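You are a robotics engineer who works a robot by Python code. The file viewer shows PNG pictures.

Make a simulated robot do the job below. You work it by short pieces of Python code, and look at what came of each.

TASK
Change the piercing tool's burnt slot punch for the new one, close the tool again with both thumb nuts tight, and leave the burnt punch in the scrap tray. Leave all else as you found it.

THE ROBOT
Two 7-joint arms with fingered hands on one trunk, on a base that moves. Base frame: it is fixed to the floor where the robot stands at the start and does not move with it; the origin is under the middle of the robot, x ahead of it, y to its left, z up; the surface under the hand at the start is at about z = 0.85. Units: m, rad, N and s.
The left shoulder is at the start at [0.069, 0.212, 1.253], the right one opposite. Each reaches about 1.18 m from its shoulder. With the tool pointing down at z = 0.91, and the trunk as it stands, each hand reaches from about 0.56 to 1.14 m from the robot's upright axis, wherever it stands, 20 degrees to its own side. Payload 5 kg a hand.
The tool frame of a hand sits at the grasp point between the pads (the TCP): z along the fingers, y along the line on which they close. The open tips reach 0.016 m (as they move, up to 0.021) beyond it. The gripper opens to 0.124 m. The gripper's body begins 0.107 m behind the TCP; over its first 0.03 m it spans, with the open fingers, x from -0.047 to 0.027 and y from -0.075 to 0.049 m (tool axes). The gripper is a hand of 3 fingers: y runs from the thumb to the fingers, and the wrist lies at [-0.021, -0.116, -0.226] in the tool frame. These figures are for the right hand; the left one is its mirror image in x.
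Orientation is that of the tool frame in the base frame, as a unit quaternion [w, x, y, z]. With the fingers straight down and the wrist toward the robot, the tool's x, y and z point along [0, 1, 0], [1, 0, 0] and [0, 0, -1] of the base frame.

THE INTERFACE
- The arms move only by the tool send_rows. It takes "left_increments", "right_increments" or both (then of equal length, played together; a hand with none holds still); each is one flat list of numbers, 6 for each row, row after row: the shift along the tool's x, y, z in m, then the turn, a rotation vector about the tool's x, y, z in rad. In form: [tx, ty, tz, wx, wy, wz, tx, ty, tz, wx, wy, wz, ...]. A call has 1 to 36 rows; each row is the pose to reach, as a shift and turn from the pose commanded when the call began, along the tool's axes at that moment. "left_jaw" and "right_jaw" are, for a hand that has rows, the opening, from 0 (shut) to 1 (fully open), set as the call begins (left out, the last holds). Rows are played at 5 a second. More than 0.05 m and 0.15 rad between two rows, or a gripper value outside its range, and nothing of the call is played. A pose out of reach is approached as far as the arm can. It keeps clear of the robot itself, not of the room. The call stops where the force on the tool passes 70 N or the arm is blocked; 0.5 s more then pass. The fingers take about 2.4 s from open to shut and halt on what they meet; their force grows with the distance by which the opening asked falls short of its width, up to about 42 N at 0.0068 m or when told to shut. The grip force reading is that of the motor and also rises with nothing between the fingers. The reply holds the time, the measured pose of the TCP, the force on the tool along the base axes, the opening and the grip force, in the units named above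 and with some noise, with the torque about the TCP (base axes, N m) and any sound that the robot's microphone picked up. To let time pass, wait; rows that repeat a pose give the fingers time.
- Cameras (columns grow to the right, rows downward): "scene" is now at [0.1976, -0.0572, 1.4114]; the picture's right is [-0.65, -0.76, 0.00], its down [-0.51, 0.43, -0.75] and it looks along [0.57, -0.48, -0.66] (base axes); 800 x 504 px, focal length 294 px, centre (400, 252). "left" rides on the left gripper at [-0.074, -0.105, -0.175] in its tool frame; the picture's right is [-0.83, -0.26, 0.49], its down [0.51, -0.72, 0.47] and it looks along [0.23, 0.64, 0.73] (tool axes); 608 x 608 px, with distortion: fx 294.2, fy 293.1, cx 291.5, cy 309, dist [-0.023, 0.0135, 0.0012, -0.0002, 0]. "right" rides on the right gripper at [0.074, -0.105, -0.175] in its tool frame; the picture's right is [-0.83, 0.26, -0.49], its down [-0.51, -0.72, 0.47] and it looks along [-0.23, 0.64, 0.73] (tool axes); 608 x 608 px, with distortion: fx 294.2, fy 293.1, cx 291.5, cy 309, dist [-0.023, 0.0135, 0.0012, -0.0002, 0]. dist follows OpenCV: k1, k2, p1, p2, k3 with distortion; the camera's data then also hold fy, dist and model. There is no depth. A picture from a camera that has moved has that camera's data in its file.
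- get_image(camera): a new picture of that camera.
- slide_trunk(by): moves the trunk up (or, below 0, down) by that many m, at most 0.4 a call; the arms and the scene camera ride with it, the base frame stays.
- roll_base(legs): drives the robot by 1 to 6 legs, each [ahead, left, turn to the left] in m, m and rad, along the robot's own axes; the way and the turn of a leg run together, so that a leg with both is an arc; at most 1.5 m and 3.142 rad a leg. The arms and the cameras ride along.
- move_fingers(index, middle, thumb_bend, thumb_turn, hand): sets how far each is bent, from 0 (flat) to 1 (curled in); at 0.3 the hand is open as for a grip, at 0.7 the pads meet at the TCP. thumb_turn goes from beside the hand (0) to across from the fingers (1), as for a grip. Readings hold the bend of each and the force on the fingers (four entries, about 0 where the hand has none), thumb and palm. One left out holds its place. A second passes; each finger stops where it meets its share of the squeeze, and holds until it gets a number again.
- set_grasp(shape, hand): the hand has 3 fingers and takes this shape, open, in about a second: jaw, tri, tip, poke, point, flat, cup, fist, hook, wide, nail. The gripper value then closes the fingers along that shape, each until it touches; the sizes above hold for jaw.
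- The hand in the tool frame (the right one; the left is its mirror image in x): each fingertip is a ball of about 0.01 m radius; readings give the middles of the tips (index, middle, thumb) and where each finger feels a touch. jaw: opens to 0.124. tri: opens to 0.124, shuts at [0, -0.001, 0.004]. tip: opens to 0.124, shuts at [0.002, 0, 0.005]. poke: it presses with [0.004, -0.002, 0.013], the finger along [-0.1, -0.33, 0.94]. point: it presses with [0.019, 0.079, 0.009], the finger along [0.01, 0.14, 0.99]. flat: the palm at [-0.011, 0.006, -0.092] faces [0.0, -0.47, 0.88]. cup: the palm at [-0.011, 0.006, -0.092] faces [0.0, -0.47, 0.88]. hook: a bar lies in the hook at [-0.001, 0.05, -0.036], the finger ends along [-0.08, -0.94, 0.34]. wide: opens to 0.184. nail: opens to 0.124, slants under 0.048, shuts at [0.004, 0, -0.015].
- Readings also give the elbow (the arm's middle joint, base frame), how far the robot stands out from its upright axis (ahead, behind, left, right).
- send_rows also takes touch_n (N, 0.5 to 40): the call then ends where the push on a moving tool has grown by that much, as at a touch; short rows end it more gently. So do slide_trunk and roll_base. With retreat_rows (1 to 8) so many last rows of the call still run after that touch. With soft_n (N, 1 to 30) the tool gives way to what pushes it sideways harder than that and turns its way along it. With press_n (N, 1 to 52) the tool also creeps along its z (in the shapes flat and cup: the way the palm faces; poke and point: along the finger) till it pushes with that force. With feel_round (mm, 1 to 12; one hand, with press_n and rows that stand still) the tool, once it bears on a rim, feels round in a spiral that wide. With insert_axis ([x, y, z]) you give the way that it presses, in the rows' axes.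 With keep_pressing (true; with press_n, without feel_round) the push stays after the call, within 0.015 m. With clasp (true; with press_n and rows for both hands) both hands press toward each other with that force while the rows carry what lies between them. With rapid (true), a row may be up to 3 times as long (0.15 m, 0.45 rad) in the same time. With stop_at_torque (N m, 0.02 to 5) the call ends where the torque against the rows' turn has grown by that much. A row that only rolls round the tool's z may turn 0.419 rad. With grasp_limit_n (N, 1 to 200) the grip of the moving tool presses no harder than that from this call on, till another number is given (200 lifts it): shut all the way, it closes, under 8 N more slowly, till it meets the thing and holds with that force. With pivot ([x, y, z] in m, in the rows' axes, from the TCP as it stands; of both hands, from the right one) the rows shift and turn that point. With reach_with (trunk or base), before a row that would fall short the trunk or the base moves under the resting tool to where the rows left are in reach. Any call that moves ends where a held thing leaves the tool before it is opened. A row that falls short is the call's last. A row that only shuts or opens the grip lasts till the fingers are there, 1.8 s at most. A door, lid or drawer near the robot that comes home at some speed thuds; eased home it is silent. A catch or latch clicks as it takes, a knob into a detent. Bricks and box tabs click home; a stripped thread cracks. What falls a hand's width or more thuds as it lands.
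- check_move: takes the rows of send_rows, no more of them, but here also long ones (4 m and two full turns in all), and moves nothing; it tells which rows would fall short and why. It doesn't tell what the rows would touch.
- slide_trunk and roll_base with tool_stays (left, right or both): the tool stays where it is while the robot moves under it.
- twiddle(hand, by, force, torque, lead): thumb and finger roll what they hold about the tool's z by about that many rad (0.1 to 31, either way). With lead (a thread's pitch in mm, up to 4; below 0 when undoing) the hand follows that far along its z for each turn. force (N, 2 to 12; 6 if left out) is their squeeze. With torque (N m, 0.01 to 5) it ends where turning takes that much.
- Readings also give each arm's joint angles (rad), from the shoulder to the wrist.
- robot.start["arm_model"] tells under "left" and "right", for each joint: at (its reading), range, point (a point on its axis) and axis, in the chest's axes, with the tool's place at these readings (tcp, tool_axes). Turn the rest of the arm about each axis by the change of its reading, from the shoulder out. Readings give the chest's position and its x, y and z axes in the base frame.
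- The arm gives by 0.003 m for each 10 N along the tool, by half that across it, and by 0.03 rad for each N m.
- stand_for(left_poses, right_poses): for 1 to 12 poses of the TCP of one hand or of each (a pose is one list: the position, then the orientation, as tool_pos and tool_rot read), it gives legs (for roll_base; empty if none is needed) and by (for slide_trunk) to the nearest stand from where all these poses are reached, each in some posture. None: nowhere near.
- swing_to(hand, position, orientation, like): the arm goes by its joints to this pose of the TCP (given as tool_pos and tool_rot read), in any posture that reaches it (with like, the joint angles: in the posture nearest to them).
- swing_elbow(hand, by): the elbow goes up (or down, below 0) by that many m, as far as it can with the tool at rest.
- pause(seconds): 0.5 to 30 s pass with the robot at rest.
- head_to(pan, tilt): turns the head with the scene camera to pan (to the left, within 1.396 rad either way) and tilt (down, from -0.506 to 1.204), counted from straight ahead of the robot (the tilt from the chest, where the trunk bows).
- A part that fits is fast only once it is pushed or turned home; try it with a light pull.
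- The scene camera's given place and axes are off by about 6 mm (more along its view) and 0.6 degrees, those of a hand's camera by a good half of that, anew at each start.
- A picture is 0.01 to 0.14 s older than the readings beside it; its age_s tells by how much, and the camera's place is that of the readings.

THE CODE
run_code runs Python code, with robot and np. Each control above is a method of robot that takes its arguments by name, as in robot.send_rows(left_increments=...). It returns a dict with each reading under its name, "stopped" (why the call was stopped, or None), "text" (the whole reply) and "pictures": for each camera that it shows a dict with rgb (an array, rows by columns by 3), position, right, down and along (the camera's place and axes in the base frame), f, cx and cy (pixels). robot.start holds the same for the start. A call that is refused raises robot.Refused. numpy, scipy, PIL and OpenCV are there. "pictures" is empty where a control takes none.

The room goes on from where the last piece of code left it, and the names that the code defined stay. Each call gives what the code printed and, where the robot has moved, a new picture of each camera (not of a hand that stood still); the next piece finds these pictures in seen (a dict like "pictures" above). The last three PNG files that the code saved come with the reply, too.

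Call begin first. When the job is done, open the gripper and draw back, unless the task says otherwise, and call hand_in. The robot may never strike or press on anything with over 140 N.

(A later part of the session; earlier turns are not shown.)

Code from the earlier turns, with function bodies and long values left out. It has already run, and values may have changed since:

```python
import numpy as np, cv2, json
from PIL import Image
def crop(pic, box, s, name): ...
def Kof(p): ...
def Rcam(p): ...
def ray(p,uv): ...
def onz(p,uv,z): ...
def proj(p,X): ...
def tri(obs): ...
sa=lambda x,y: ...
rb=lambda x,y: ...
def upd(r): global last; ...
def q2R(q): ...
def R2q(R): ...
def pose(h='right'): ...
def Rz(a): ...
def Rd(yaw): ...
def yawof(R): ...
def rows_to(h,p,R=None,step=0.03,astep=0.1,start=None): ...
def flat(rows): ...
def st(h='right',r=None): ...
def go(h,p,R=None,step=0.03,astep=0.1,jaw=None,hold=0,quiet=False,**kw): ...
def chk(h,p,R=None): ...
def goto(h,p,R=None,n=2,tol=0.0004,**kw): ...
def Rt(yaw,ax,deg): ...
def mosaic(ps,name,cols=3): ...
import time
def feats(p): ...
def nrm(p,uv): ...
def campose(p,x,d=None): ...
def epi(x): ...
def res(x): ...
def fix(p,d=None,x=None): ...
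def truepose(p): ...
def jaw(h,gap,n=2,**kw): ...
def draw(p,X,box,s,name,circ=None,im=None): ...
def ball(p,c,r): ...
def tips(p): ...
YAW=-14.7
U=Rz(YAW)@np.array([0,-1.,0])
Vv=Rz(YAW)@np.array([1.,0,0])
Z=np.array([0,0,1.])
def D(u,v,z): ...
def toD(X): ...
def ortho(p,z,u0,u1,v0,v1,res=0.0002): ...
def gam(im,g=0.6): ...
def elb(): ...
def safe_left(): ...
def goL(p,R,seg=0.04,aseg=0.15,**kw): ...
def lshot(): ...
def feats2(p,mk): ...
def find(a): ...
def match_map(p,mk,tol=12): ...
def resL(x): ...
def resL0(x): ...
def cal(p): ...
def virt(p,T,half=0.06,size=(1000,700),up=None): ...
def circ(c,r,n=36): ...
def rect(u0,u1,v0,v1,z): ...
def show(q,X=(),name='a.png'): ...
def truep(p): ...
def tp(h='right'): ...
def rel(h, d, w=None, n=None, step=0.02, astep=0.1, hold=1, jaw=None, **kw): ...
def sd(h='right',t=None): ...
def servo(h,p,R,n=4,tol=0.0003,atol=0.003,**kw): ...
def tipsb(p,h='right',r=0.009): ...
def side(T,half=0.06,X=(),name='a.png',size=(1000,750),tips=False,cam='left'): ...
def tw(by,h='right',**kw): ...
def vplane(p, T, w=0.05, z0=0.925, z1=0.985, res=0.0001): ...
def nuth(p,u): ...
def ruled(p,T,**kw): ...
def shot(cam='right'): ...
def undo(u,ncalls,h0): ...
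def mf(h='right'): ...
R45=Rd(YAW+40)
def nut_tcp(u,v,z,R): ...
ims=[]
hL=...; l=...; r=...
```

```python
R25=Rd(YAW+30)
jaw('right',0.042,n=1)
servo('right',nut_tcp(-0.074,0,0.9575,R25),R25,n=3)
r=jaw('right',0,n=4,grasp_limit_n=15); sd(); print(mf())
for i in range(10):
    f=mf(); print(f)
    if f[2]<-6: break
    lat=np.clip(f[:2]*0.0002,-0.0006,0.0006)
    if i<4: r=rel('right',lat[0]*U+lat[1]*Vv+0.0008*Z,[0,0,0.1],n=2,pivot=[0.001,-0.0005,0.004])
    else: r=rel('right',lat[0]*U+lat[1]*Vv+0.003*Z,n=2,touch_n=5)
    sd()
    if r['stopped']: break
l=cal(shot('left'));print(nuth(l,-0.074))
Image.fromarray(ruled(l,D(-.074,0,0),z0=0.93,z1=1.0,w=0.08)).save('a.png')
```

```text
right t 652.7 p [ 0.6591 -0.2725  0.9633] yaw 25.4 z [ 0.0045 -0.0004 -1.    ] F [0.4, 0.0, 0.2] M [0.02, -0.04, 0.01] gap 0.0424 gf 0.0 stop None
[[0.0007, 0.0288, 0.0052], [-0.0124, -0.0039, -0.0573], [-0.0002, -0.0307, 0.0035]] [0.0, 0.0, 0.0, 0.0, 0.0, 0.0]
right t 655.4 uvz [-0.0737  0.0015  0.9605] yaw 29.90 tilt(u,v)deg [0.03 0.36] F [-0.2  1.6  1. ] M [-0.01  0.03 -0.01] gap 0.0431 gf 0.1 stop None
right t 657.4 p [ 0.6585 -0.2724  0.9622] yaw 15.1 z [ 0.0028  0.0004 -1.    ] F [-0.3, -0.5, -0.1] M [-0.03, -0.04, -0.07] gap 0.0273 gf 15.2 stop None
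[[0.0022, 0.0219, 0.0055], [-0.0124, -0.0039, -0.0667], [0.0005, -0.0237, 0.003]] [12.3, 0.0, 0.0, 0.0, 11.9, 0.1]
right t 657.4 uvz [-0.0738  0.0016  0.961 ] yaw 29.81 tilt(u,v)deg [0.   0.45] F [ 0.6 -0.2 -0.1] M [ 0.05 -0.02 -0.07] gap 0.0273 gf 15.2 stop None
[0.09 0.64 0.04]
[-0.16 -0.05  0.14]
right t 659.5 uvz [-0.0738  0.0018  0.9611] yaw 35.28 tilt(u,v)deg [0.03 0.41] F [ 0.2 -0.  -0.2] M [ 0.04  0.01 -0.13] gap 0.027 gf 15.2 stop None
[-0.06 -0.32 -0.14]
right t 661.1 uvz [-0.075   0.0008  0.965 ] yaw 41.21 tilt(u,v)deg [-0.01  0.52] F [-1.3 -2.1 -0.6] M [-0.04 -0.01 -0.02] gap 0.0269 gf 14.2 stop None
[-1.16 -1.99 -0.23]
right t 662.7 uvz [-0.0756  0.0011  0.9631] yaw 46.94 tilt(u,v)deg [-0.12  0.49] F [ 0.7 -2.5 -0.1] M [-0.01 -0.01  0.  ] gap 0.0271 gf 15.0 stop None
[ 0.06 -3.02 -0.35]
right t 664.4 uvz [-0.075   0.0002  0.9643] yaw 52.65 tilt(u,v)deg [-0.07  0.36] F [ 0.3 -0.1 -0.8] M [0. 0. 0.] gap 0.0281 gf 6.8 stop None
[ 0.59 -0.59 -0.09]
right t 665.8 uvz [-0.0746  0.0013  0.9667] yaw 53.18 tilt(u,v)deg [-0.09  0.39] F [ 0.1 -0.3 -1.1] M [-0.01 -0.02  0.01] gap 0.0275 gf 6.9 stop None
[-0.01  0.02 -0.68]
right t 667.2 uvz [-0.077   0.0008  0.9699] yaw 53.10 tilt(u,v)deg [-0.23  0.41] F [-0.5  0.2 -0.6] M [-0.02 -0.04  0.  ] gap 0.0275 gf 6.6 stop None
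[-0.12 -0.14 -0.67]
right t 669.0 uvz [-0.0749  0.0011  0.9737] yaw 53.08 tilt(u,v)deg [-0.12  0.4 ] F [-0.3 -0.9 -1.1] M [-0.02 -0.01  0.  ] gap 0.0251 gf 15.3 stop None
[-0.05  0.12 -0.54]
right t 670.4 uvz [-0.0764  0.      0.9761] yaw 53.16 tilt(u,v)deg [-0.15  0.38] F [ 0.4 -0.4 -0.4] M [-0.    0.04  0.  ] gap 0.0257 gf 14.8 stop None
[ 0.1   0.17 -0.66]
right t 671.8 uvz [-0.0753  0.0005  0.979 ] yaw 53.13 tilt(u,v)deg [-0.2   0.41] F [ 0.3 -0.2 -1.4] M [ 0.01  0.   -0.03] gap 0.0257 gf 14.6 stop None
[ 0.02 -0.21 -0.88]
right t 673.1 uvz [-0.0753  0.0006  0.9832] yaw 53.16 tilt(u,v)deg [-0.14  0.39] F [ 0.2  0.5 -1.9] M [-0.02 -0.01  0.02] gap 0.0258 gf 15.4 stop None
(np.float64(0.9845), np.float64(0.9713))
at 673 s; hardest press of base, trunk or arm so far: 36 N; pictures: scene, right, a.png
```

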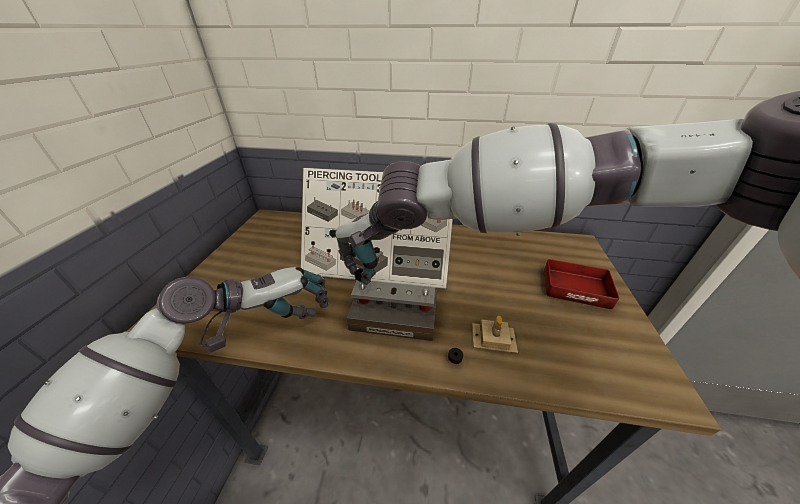

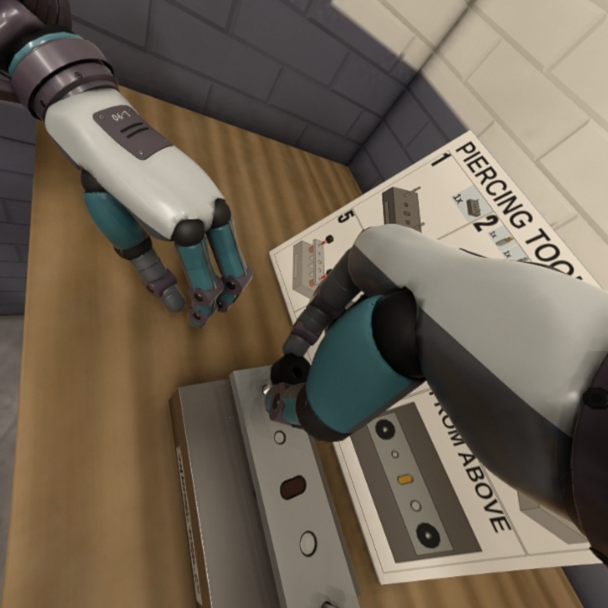

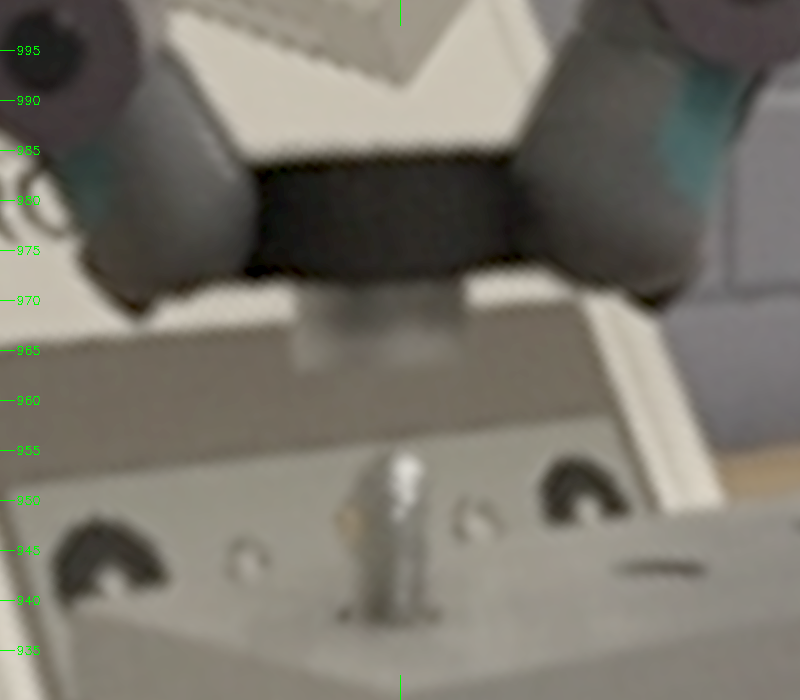

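```python
go('right',D(-0.074,0,1.01),R45,hold=0,quiet=True)
go('right',D(0.34,-0.08,1.01),R45,quiet=True); elb()
servo('right',D(0.34,-0.08,0.93),R45,n=1,tol=0.001); HP=[cal(shot())]
servo('right',D(0.34,-0.08,0.885),R45,n=2,tol=0.001); HP.append(cal(shot()))
r=rel('right',-0.018*Z,n=18,touch_n=2); sd(); print(mf())
side(D(0.34,-0.08,0.875),0.06,name='b.png',size=(800,600));
```

```text
elbows (u,v,z): L [-0.4115 -0.5953  0.9203] R [ 0.7738 -0.4327  1.2558] qL [0.833, 0.682, -0.372, 1.829, 1.477, -0.901, -0.7] qR [-0.625, 1.569, 1.018, 2.297, 1.316, -0.915, 0.361]
right t 679.3 uvz [ 0.3428 -0.0804  0.9275] yaw 40.17 tilt(u,v)deg [ 0.29 -0.03] F [ 0.7 -1.  -0.6] M [ 0.   -0.01 -0.02] gap 0.0255 gf 14.7 stop None
right t 681.2 uvz [ 0.3396 -0.0794  0.8845] yaw 39.80 tilt(u,v)deg [-0.23 -0.12] F [ 0.3 -1.2 -0.6] M [0.01 0.   0.  ] gap 0.0255 gf 15.3 stop None
right t 685.2 uvz [ 0.3406 -0.0796  0.872 ] yaw 39.80 tilt(u,v)deg [-0.28 -0.17] F [-0.1  0.5 -0.8] M [ 0.    0.   -0.03] gap 0.0241 gf 15.4 stop stopped in row 17 (right hand): the force on the tool changed by as much as was asked; the commanded pose now lies on the row's line, as far along as the tool got
[-0.02 -0.12 -0.33]
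at 686 s; hardest press of base, trunk or arm so far: 36 N; pictures: scene, right, b.png
```

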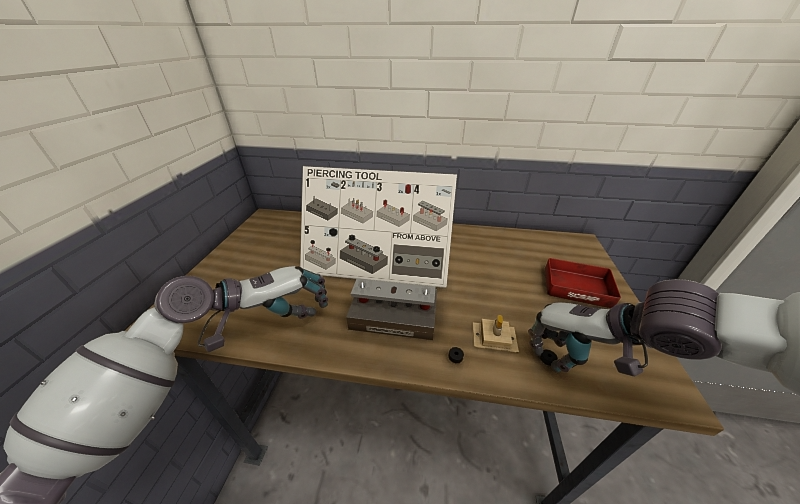

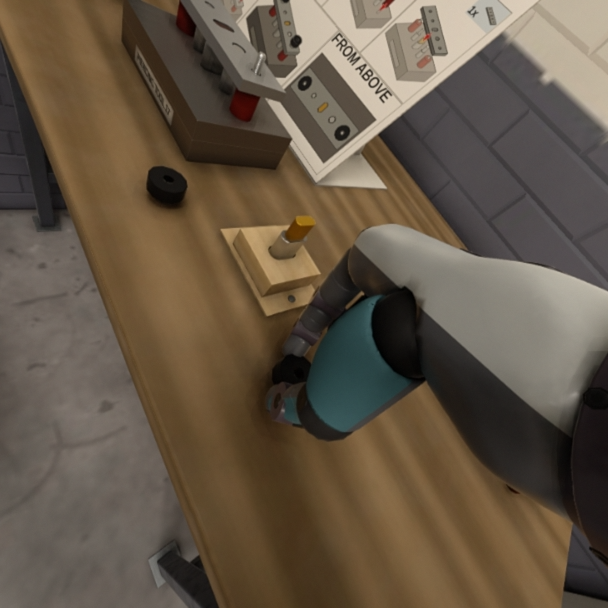

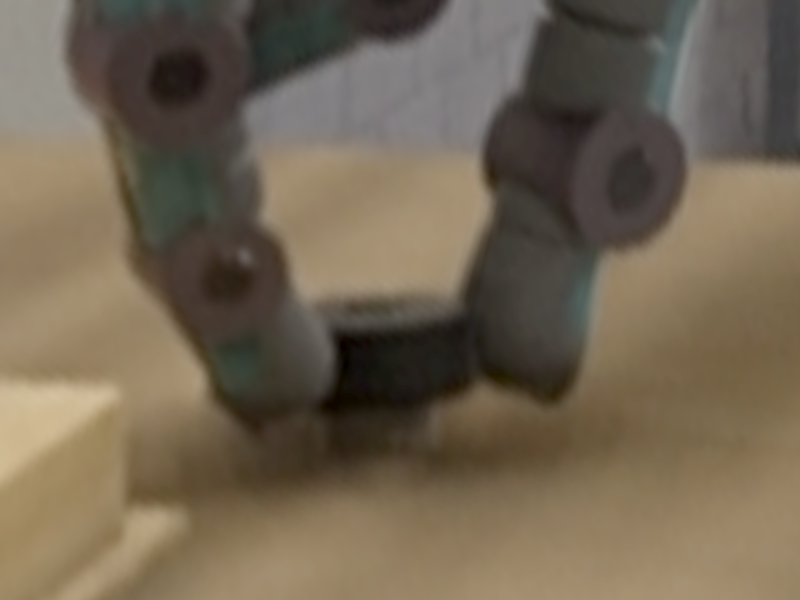

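```python
jaw('right',0.040,n=3)
rel('right',0.03*Z,step=0.01); sd(); nutB_pic=cal(shot())
rel('right',0.045*Z); sd(); nutB_pic2=cal(shot())
go('right',D(0.29,-0.03,0.95),Rd(YAW),hold=2,quiet=True); HP.append(cal(shot()))
go('right',D(0.26,0.03,0.95),Rd(YAW+20),hold=2,quiet=True); HP.append(cal(shot()))
go('right',D(0.27,0.0,0.95),Rd(YAW+80),hold=2,quiet=True); HP.append(cal(shot())); elb()
Image.fromarray(gam(np.hstack([ortho(k,0.874,0.31,0.37,-0.11,-0.05,0.00012) for k in (nutB_pic,nutB_pic2)]),0.45)).save('b.png')
T=D(0.232,-0.04,0.905)
QS=[virt(p,T,0.035,(600,600)) for p in HP+[cal(shot('left'))]]
mosaic(QS,'a.png')
```

```text
right t 687.5 p [ 0.4754 -0.6531  0.8728] yaw 25.1 z [-0.0002  0.0072 -1.    ] F [0.5, 0.0, 0.5] M [0.01, 0.01, 0.01] gap 0.04 gf 0.0 stop None
[[0.0001, 0.0304, 0.0049], [-0.0129, -0.0041, -0.058], [0.0002, -0.0319, 0.0035]] [0.0, 0.0, 0.0, 0.0, 0.0, 0.0]
right t 688.5 uvz [ 0.3399 -0.0774  0.901 ] yaw 39.76 tilt(u,v)deg [-0.24  0.02] F [ 0.7 -0.1  0.1] M [0.01 0.02 0.03] gap 0.04 gf 0.1 stop None
right t 689.7 uvz [ 0.3383 -0.0775  0.9469] yaw 39.83 tilt(u,v)deg [-0.31 -0.04] F [ 0.2 -0.1  0.2] M [-0.01  0.01 -0.01] gap 0.04 gf 0.1 stop None
elbows (u,v,z): L [-0.4185 -0.599   0.9126] R [ 0.6936 -0.29    1.3046] qL [0.843, 0.684, -0.367, 1.84, 1.473, -0.906, -0.688] qR [-0.733, 1.934, 0.937, 1.899, 2.047, -0.731, -0.75]
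at 697 s; hardest press of base, trunk or arm so far: 36 N; pictures: scene, right, b.png, a.png
```

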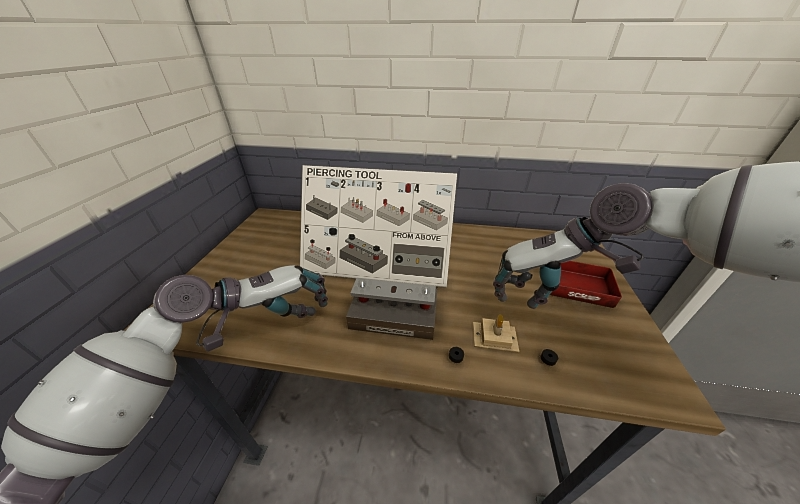

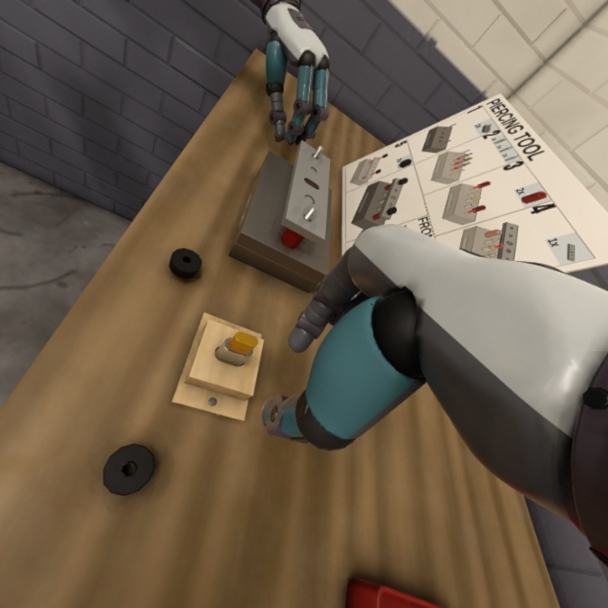

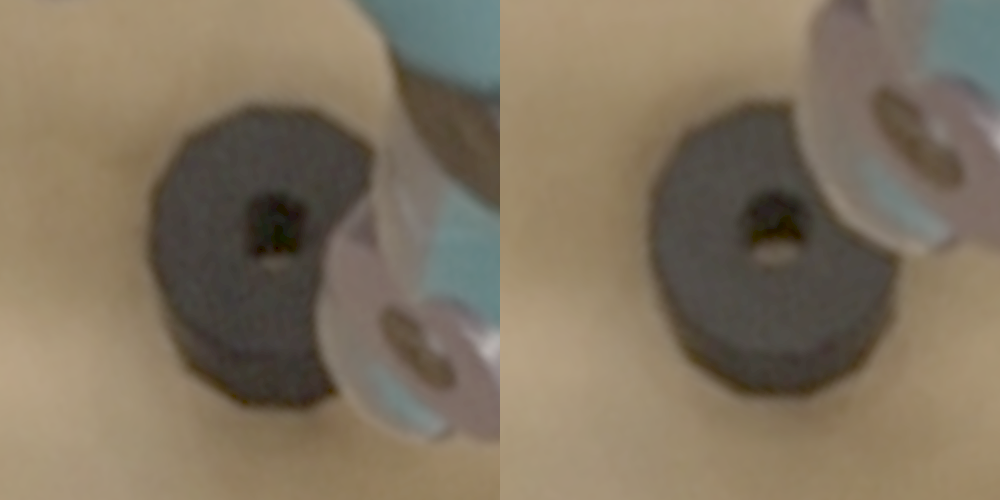

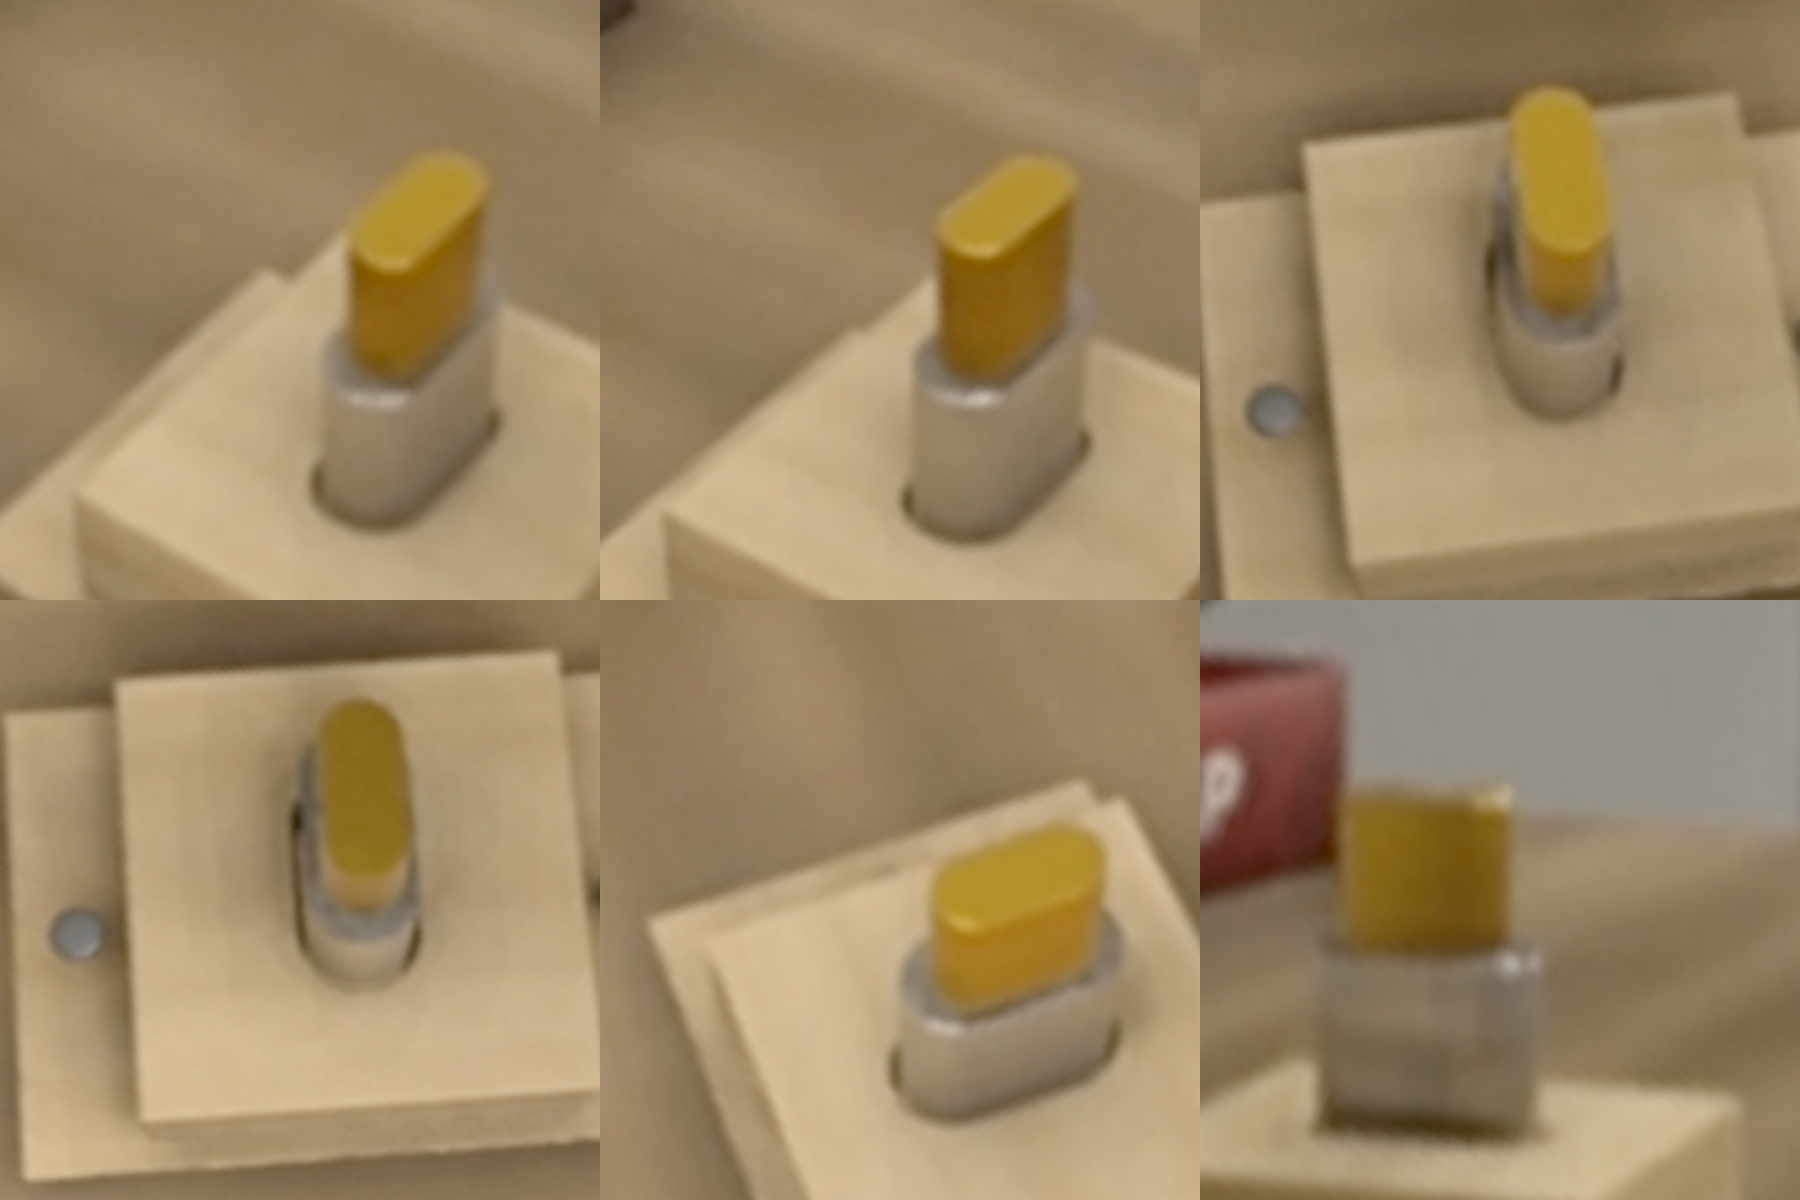

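```python
top=tri([(QS[0],(419,209)),(QS[1],(407,205)),(QS[2],(360,170)),(QS[3],(366,187)),(QS[4],(418,277))]); print('new punch top',toD(top[0]),top[1])
Image.fromarray(gam(np.hstack([ortho(k,top[0][2],0.21,0.27,-0.06,0.0,0.00012) for k in HP[2:5]]),0.7)).save('b.png')
RO=Rt(YAW+20,'x',-32)
go('right',D(0.22,-0.08,0.98),Rd(YAW+40),jaw=0.012/0.124,quiet=True)
c=chk('right',D(0.135,-0.11,0.925),RO)
go('right',D(0.135,-0.11,0.925),RO,hold=1); elb()
goL(D(-0.17,-0.04,0.98),Rt(YAW-45,'x',-15))
goL(D(-0.08,0,1.02),Rd(YAW-10))
jaw('left',0.075,n=2)
goL(D(0.002,0,0.99),Rd(YAW))
side(D(0,0,0.94),0.12,cam='right',size=(1300,800),X=[rect(-.095,.095,-.026,.026,.938)]);
```

```text
new punch top [ 0.2403 -0.0296  0.9159] [0.0007695449876763156, 0.000561626979347361, 0.0001062801085126653, 0.0005972234330071146, 0.00043758117602415205]
right hand would fall short: row 6 (row 6: joint 4 at its end (1 is at the shoulder); short by 0.018 m and 0.105 rad; the last pose is in reach with the trunk moved by 0.05 m; with reach_with the robot looks for a place from which the rows are in reach)
right fingertips at the last pose, as now bent (base frame): [[0.511, -0.443, 0.927], [0.464, -0.464, 0.969], [0.482, -0.449, 0.912]]
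right t 700.1 p [ 0.4986 -0.4674  0.9351] yaw 10.2 z [ 0.4223  0.0635 -0.9042] F [0.5, 0.2, 0.0] M [0.05, -0.03, 0.01] gap 0.0142 gf 0.1 stop None
elbows (u,v,z): L [-0.4151 -0.5998  0.914 ] R [ 0.6581 -0.248   1.2726] qL [0.841, 0.686, -0.368, 1.836, 1.475, -0.904, -0.691] qR [-0.937, 2.053, 0.843, 2.513, -0.047, -1.171, 1.806]
left t 702.8 p [ 0.6413 -0.1715  0.9805] yaw -59.2 z [ 0.1299 -0.2254 -0.9656] F [-0.9, -0.1, 0.2] M [0.01, 0.0, -0.05] gap 0.0116 gf 0.0 stop None
L elbow [-0.445  -0.5228  0.9783] [1.117, 0.712, -0.503, 1.906, 1.304, -1.199, -0.326]
left t 707.4 p [ 0.6578 -0.2684  1.0204] yaw -24.9 z [ 0.0017  0.0011 -1.    ] F [-0.7, 0.1, 0.0] M [0.01, -0.03, 0.0] gap 0.0116 gf 0.0 stop None
L elbow [-0.3673 -0.3889  1.0014] [1.361, 0.457, -0.721, 1.934, 0.731, -1.637, 0.503]
left t 709.2 p [ 0.6579 -0.2688  1.0202] yaw -24.9 z [ 0.0017  0.0011 -1.    ] F [1.3, -0.1, 1.1] M [0.04, 0.03, -0.01] gap 0.0748 gf 0.1 stop None
[[-0.0076, 0.047, 0.0049], [0.0154, 0.047, 0.005], [0.0003, -0.0482, 0.004]] [0.1, 0.0, 0.1, 0.0, 0.0, 0.0]
left t 711.8 p [ 0.6378 -0.3474  0.9894] yaw -14.6 z [-0.0024  0.0032 -1.    ] F [-0.2, -1.0, 0.4] M [0.01, -0.04, 0.03] gap 0.0748 gf 0.1 stop None
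L elbow [-0.3059 -0.3619  0.9811] [1.342, 0.319, -0.84, 1.93, 0.513, -1.73, 0.745]
at 712 s; hardest press of base, trunk or arm so far: 36 N; pictures: scene, right, left, b.png, a.png
```

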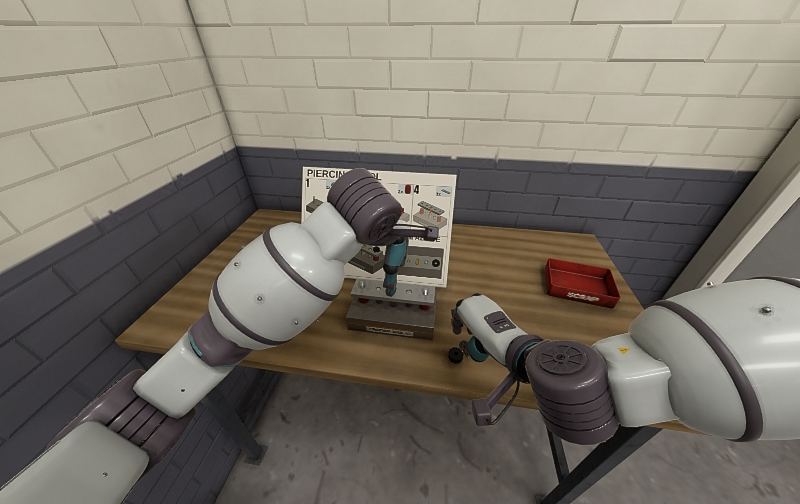

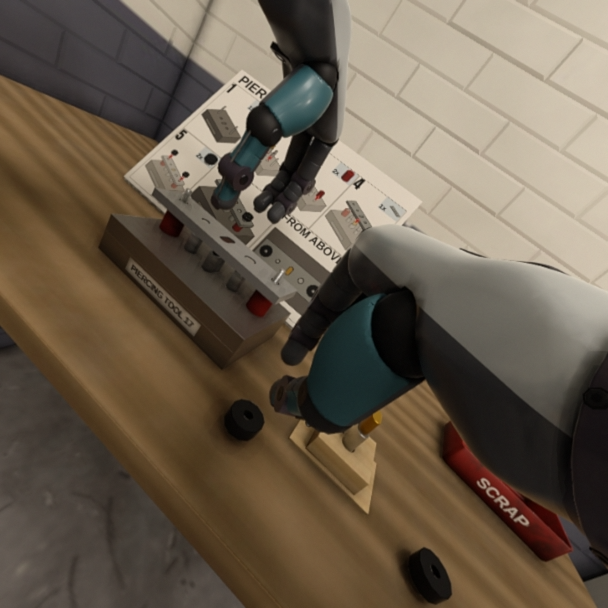

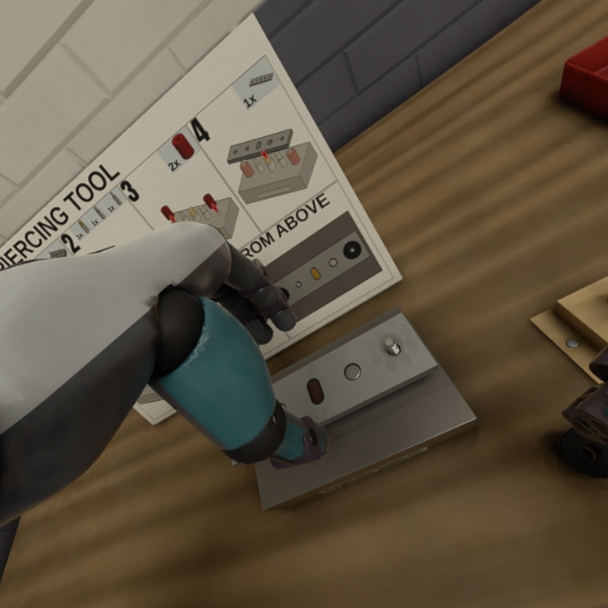

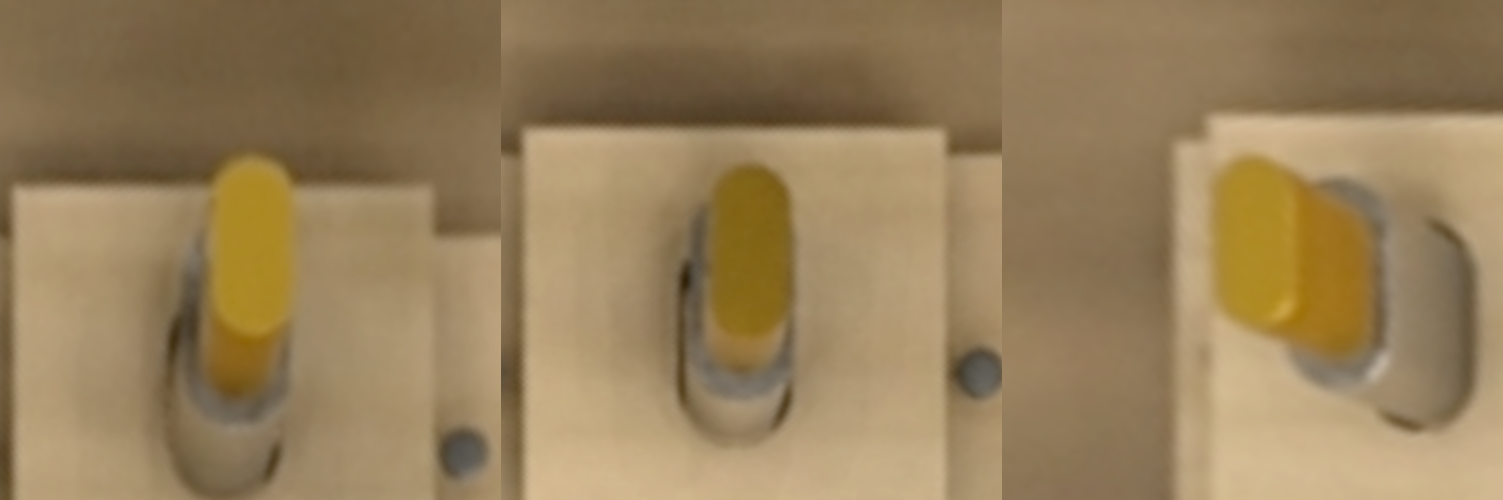

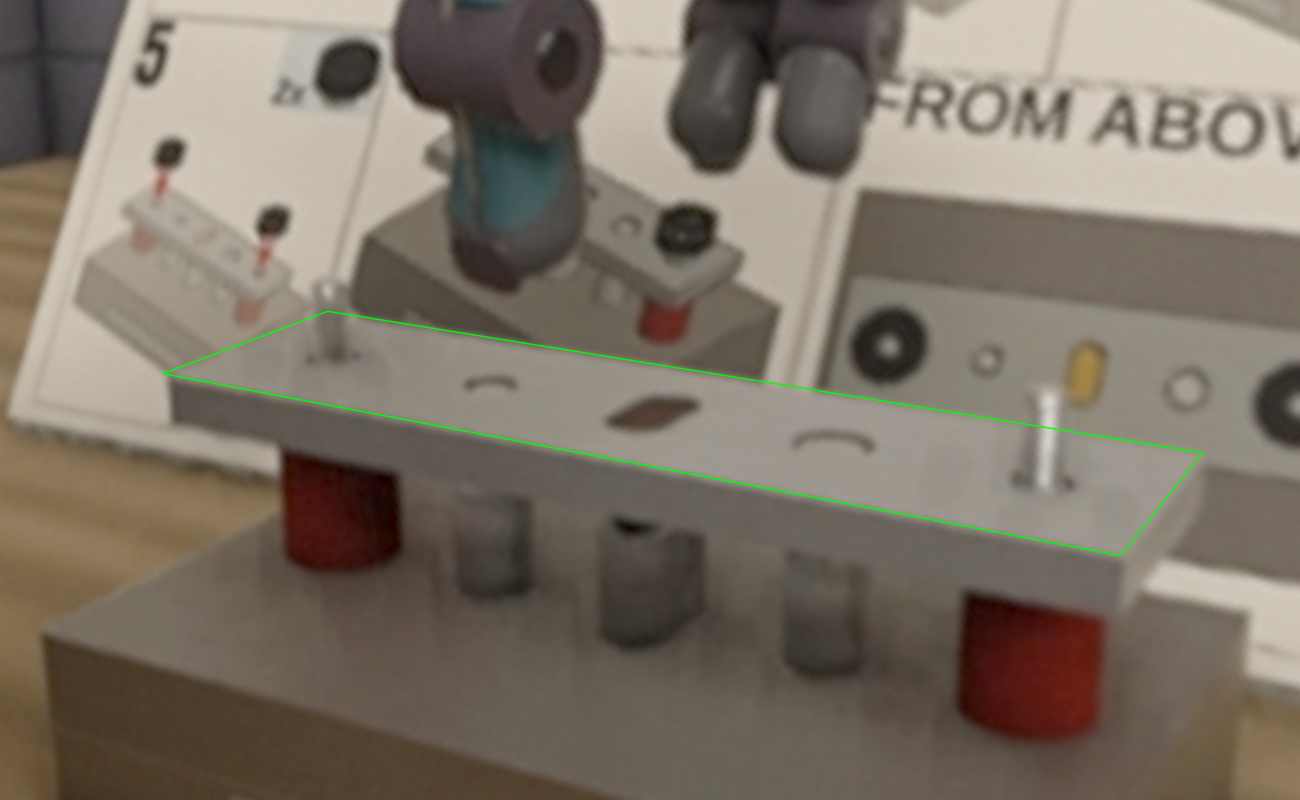

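```python
NP=D(0.2403,-0.0296,0.916)
servo('left',D(0.002,0.0005,0.96),Rd(YAW),n=2,tol=0.0006); elb()
servo('left',D(0.002,0.0005,0.937),Rd(YAW),n=3); elb()
def sideR(T=None,half=0.12,X=(),name='a.png',size=(1300,800),tips=False):
    p=cal(shot('right')); q=virt(p,D(0,0,0.94) if T is None else T,half,size); show(q,list(X)+(tipsb(q,'left') if tips else []),name); return q
sideR(tips=True);
```

```text
left t 713.4 uvz [ 0.0029 -0.0004  0.9604] yaw -0.05 tilt(u,v)deg [-0.25  0.  ] F [ 0.3  0.3 -0.7] M [ 0.02  0.01 -0.02] gap 0.0748 gf 0.1 stop None
elbows (u,v,z): L [-0.3051 -0.3767  0.9703] R [ 0.657  -0.2454  1.2744] qL [1.302, 0.328, -0.855, 1.925, 0.482, -1.686, 0.744] qR [-0.944, 2.054, 0.84, 2.508, -0.052, -1.168, 1.808]
left t 715.7 uvz [0.0032 0.0003 0.9362] yaw 0.04 tilt(u,v)deg [-0.13 -0.1 ] F [ 0.3 -0.7  0.1] M [-0.02 -0.01  0.02] gap 0.0748 gf 0.2 stop None
elbows (u,v,z): L [-0.3056 -0.387   0.9551] R [ 0.657  -0.2454  1.2744] qL [1.271, 0.335, -0.869, 1.911, 0.456, -1.644, 0.74] qR [-0.944, 2.054, 0.84, 2.508, -0.052, -1.168, 1.808]
at 716 s; hardest press of base, trunk or arm so far: 36 N; pictures: scene, left, a.png
```

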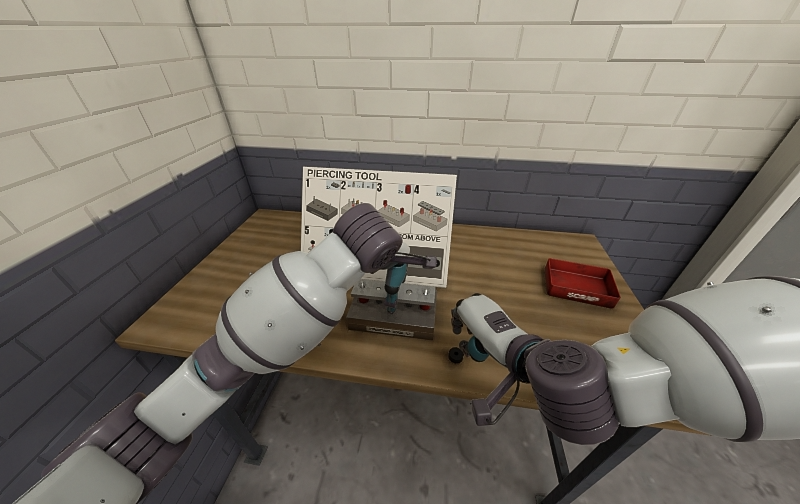

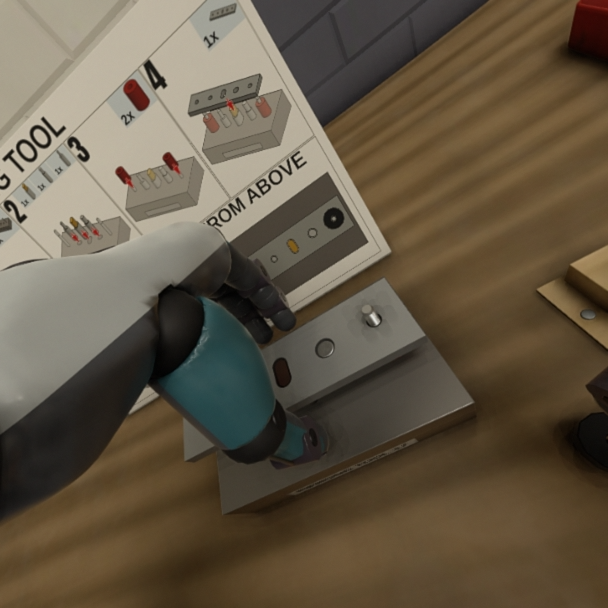

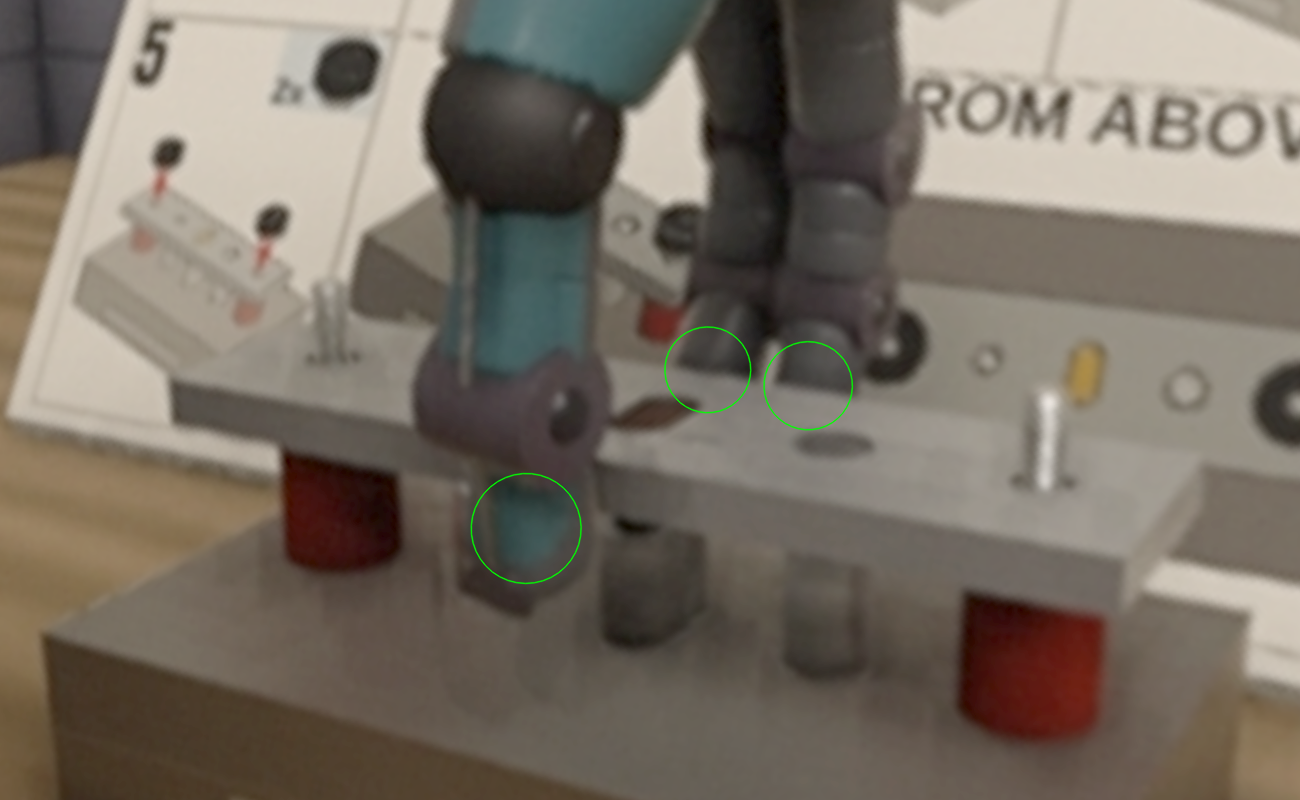

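```python
f0L=mf('left'); print(f0L)
r=jaw('left',0,n=6,grasp_limit_n=30); print(mf('left'))
PG=sd('left'); PGpic=cal(shot('left'))
for i in range(3):
    r=rel('left',0.002*Z,n=2); print(mf('left'),r['left_finger forces']); sd('left')
sideR(X=[rect(-.095,.095,-.026,.026,.938)]);
```

```text
[ 0.08  0.52 -0.33]
left t 719.1 p [ 0.6392 -0.3479  0.9355] yaw -14.7 z [ 0.0004  0.0028 -1.    ] F [1.6, -0.1, 0.6] M [0.03, -0.04, -0.05] gap 0.0424 gf 29.7 stop None
[[-0.0089, 0.032, 0.0056], [0.0155, 0.032, 0.0051], [0.0008, -0.0337, 0.0042]] [19.7, 10.3, 0.0, 0.0, 28.3, 0.0]
[-0.41  1.83 -0.16]
left t 719.7 uvz [0.0031 0.0009 0.9358] yaw 0.06 tilt(u,v)deg [-0.13 -0.07] F [-0.8  2.1  0.9] M [0.   0.   0.01] gap 0.0424 gf 29.8 stop None
[-0.31  1.02 -3.33] [19.4, 10.1, 0.1, 0.0, 28.5, 0.0]
left t 721.0 uvz [0.003  0.0005 0.9361] yaw 0.01 tilt(u,v)deg [-0.14 -0.1 ] F [-0.8  1.2 -4.5] M [0.01 0.01 0.  ] gap 0.0424 gf 30.2 stop None
[ 0.08  0.64 -6.23] [19.3, 9.5, 0.0, 0.0, 29.1, 0.0]
left t 722.3 uvz [0.0023 0.0003 0.9362] yaw -0.03 tilt(u,v)deg [-0.2  -0.19] F [-0.1  0.9 -5.3] M [ 0.02  0.01 -0.01] gap 0.0421 gf 30.1 stop None
[ 0.07  1.71 -7.33] [20.2, 9.8, 0.1, 0.0, 28.0, 0.1]
left t 723.7 uvz [0.0035 0.0017 0.9388] yaw -0.05 tilt(u,v)deg [-0.13 -0.08] F [-0.1  2.  -7.7] M [ 0.01 -0.04  0.01] gap 0.0419 gf 29.5 stop None
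at 724 s; hardest press of base, trunk or arm so far: 36 N; pictures: scene, left, a.png
```

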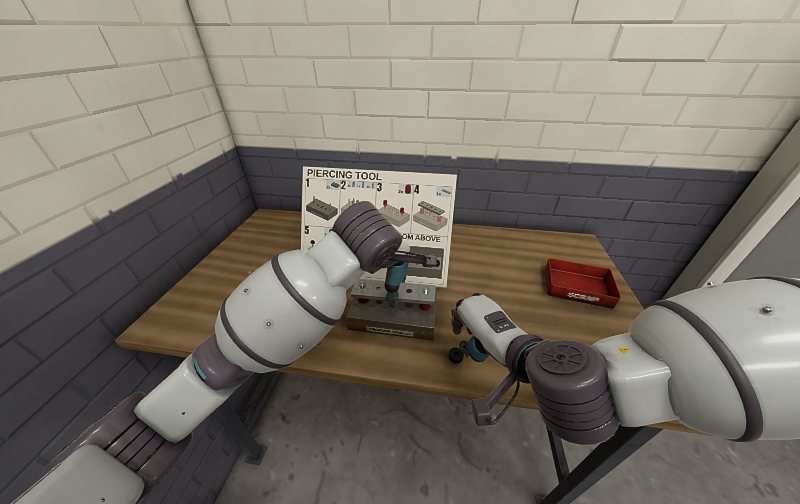

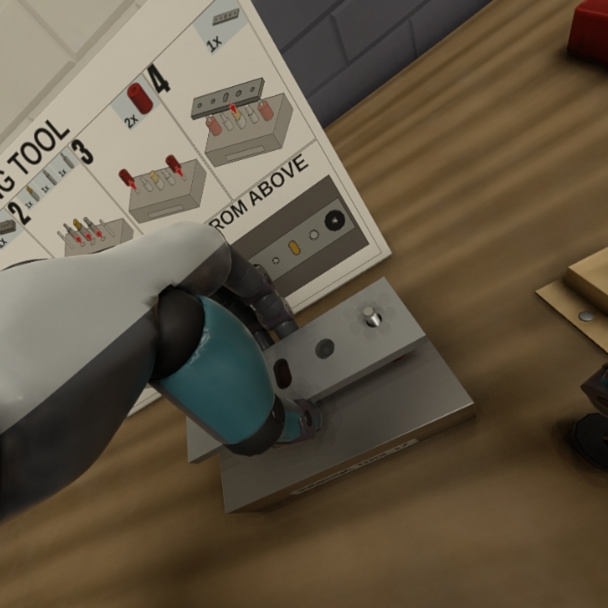

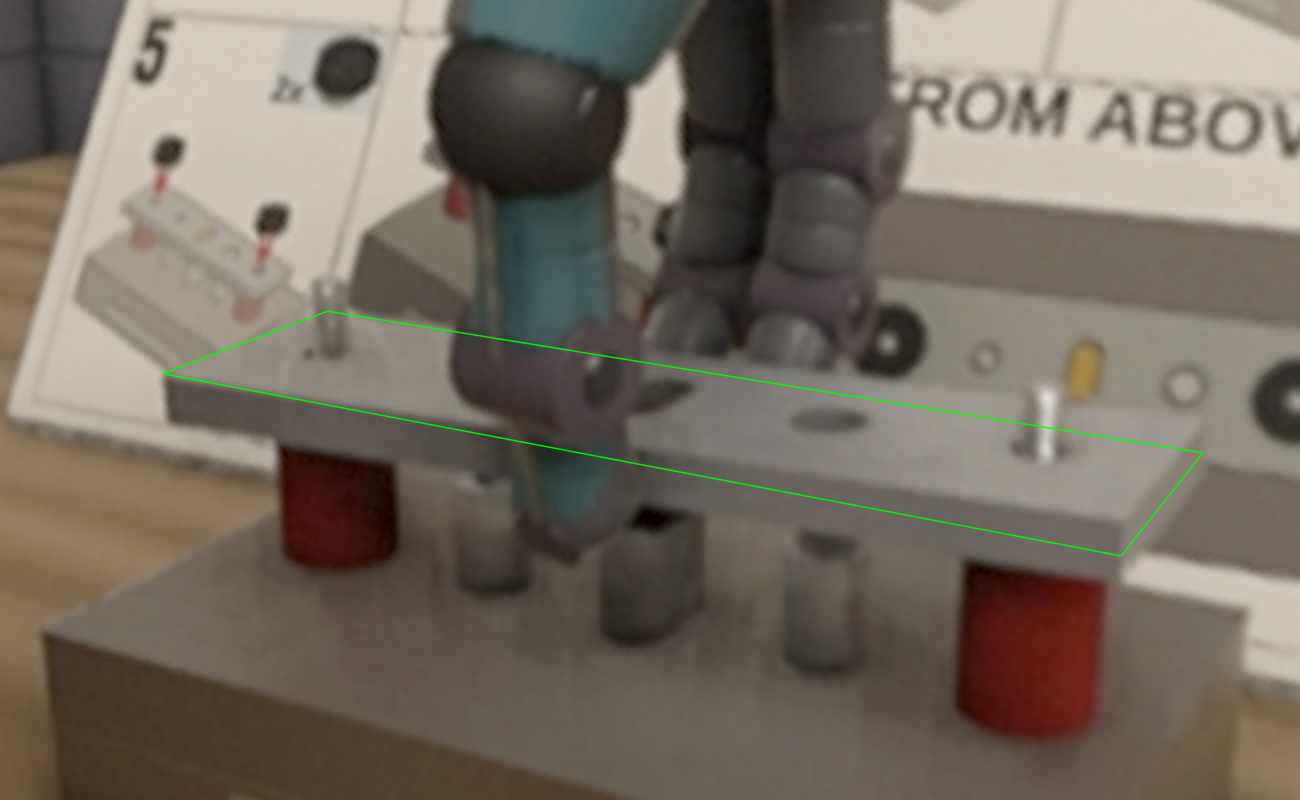

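```python
r=rel('left',-0.006*Z,n=4); print(mf('left')); sd('left')
jaw('left',0.064,n=3)
servo('left',D(-0.0003,0.0005,0.9365),Rd(YAW),n=4)
r=jaw('left',0,n=5,grasp_limit_n=36); print(mf('left'))
PG=sd('left'); PGpic=cal(shot('left'))
sideR(X=[rect(-.095,.095,-.026,.026,.938)],name='b.png');
for i in range(3):
    r=rel('left',0.002*Z,n=2); print(mf('left'),r['left_finger forces']); sd('left')
sideR(X=[rect(-.095,.095,-.026,.026,.938)]);
```

```text
[-0.15  2.79 -1.75]
left t 725.4 uvz [0.0037 0.0007 0.9346] yaw 0.03 tilt(u,v)deg [-0.18  0.05] F [-0.5  2.3 -0.3] M [0.   0.02 0.  ] gap 0.0419 gf 30.1 stop None
left t 727.2 p [ 0.638  -0.3476  0.9352] yaw -14.7 z [ 0.0004  0.0028 -1.    ] F [-0.3, -0.7, -0.1] M [-0.02, 0.0, -0.01] gap 0.0645 gf 0.1 stop None
[[-0.0091, 0.0422, 0.0047], [0.0169, 0.0422, 0.0051], [-0.0006, -0.0428, 0.0045]] [0.0, 0.0, 0.0, 0.0, 0.1, 0.0]
left t 730.0 uvz [-0.0001  0.0004  0.9371] yaw 0.59 tilt(u,v)deg [-0.19 -0.04] F [-0.2 -0.1 -0.3] M [ 0.04 -0.01  0.  ] gap 0.0645 gf 0.0 stop None
left t 732.0 p [ 0.6382 -0.3457  0.9363] yaw -14.4 z [ 0.0004  0.0028 -1.    ] F [0.9, -1.0, 0.2] M [0.03, -0.03, -0.03] gap 0.0418 gf 35.7 stop None
[[-0.0079, 0.0307, 0.0052], [0.015, 0.0316, 0.0043], [0.0004, -0.0342, 0.0025]] [22.5, 13.3, 0.0, 0.0, 34.5, 0.0]
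[-0.09  1.18 -0.15]
left t 732.6 uvz [-0.      0.0008  0.9366] yaw 0.55 tilt(u,v)deg [-0.22 -0.1 ] F [0.3 1.6 0. ] M [-0.    0.05 -0.03] gap 0.0418 gf 36.3 stop None
[ 0.15 -0.5  -3.64] [21.7, 12.9, 0.1, 0.0, 34.6, 0.0]
left t 733.9 uvz [-0.0007 -0.0009  0.9375] yaw 0.39 tilt(u,v)deg [-0.16 -0.03] F [ 0.9 -1.  -4.3] M [-0.02 -0.03 -0.05] gap 0.0409 gf 36.2 stop None
[-0.06  0.22 -6.34] [21.7, 12.8, 0.0, 0.0, 34.2, 0.0]
left t 735.4 uvz [-0.0005  0.0015  0.9371] yaw 0.54 tilt(u,v)deg [-0.24 -0.1 ] F [-0.2  0.3 -5.6] M [ 0.    0.02 -0.04] gap 0.0407 gf 36.3 stop None
[-0.02 -0.09 -7.07] [21.7, 13.1, 0.0, 0.1, 34.1, 0.0]
left t 736.9 uvz [-0.0007  0.0007  0.9396] yaw 0.45 tilt(u,v)deg [-0.09 -0.14] F [ 0.5  0.3 -7.1] M [ 0.04 -0.01 -0.02] gap 0.0406 gf 36.4 stop None
at 737 s; hardest press of base, trunk or arm so far: 36 N; pictures: scene, left, b.png, a.png
```

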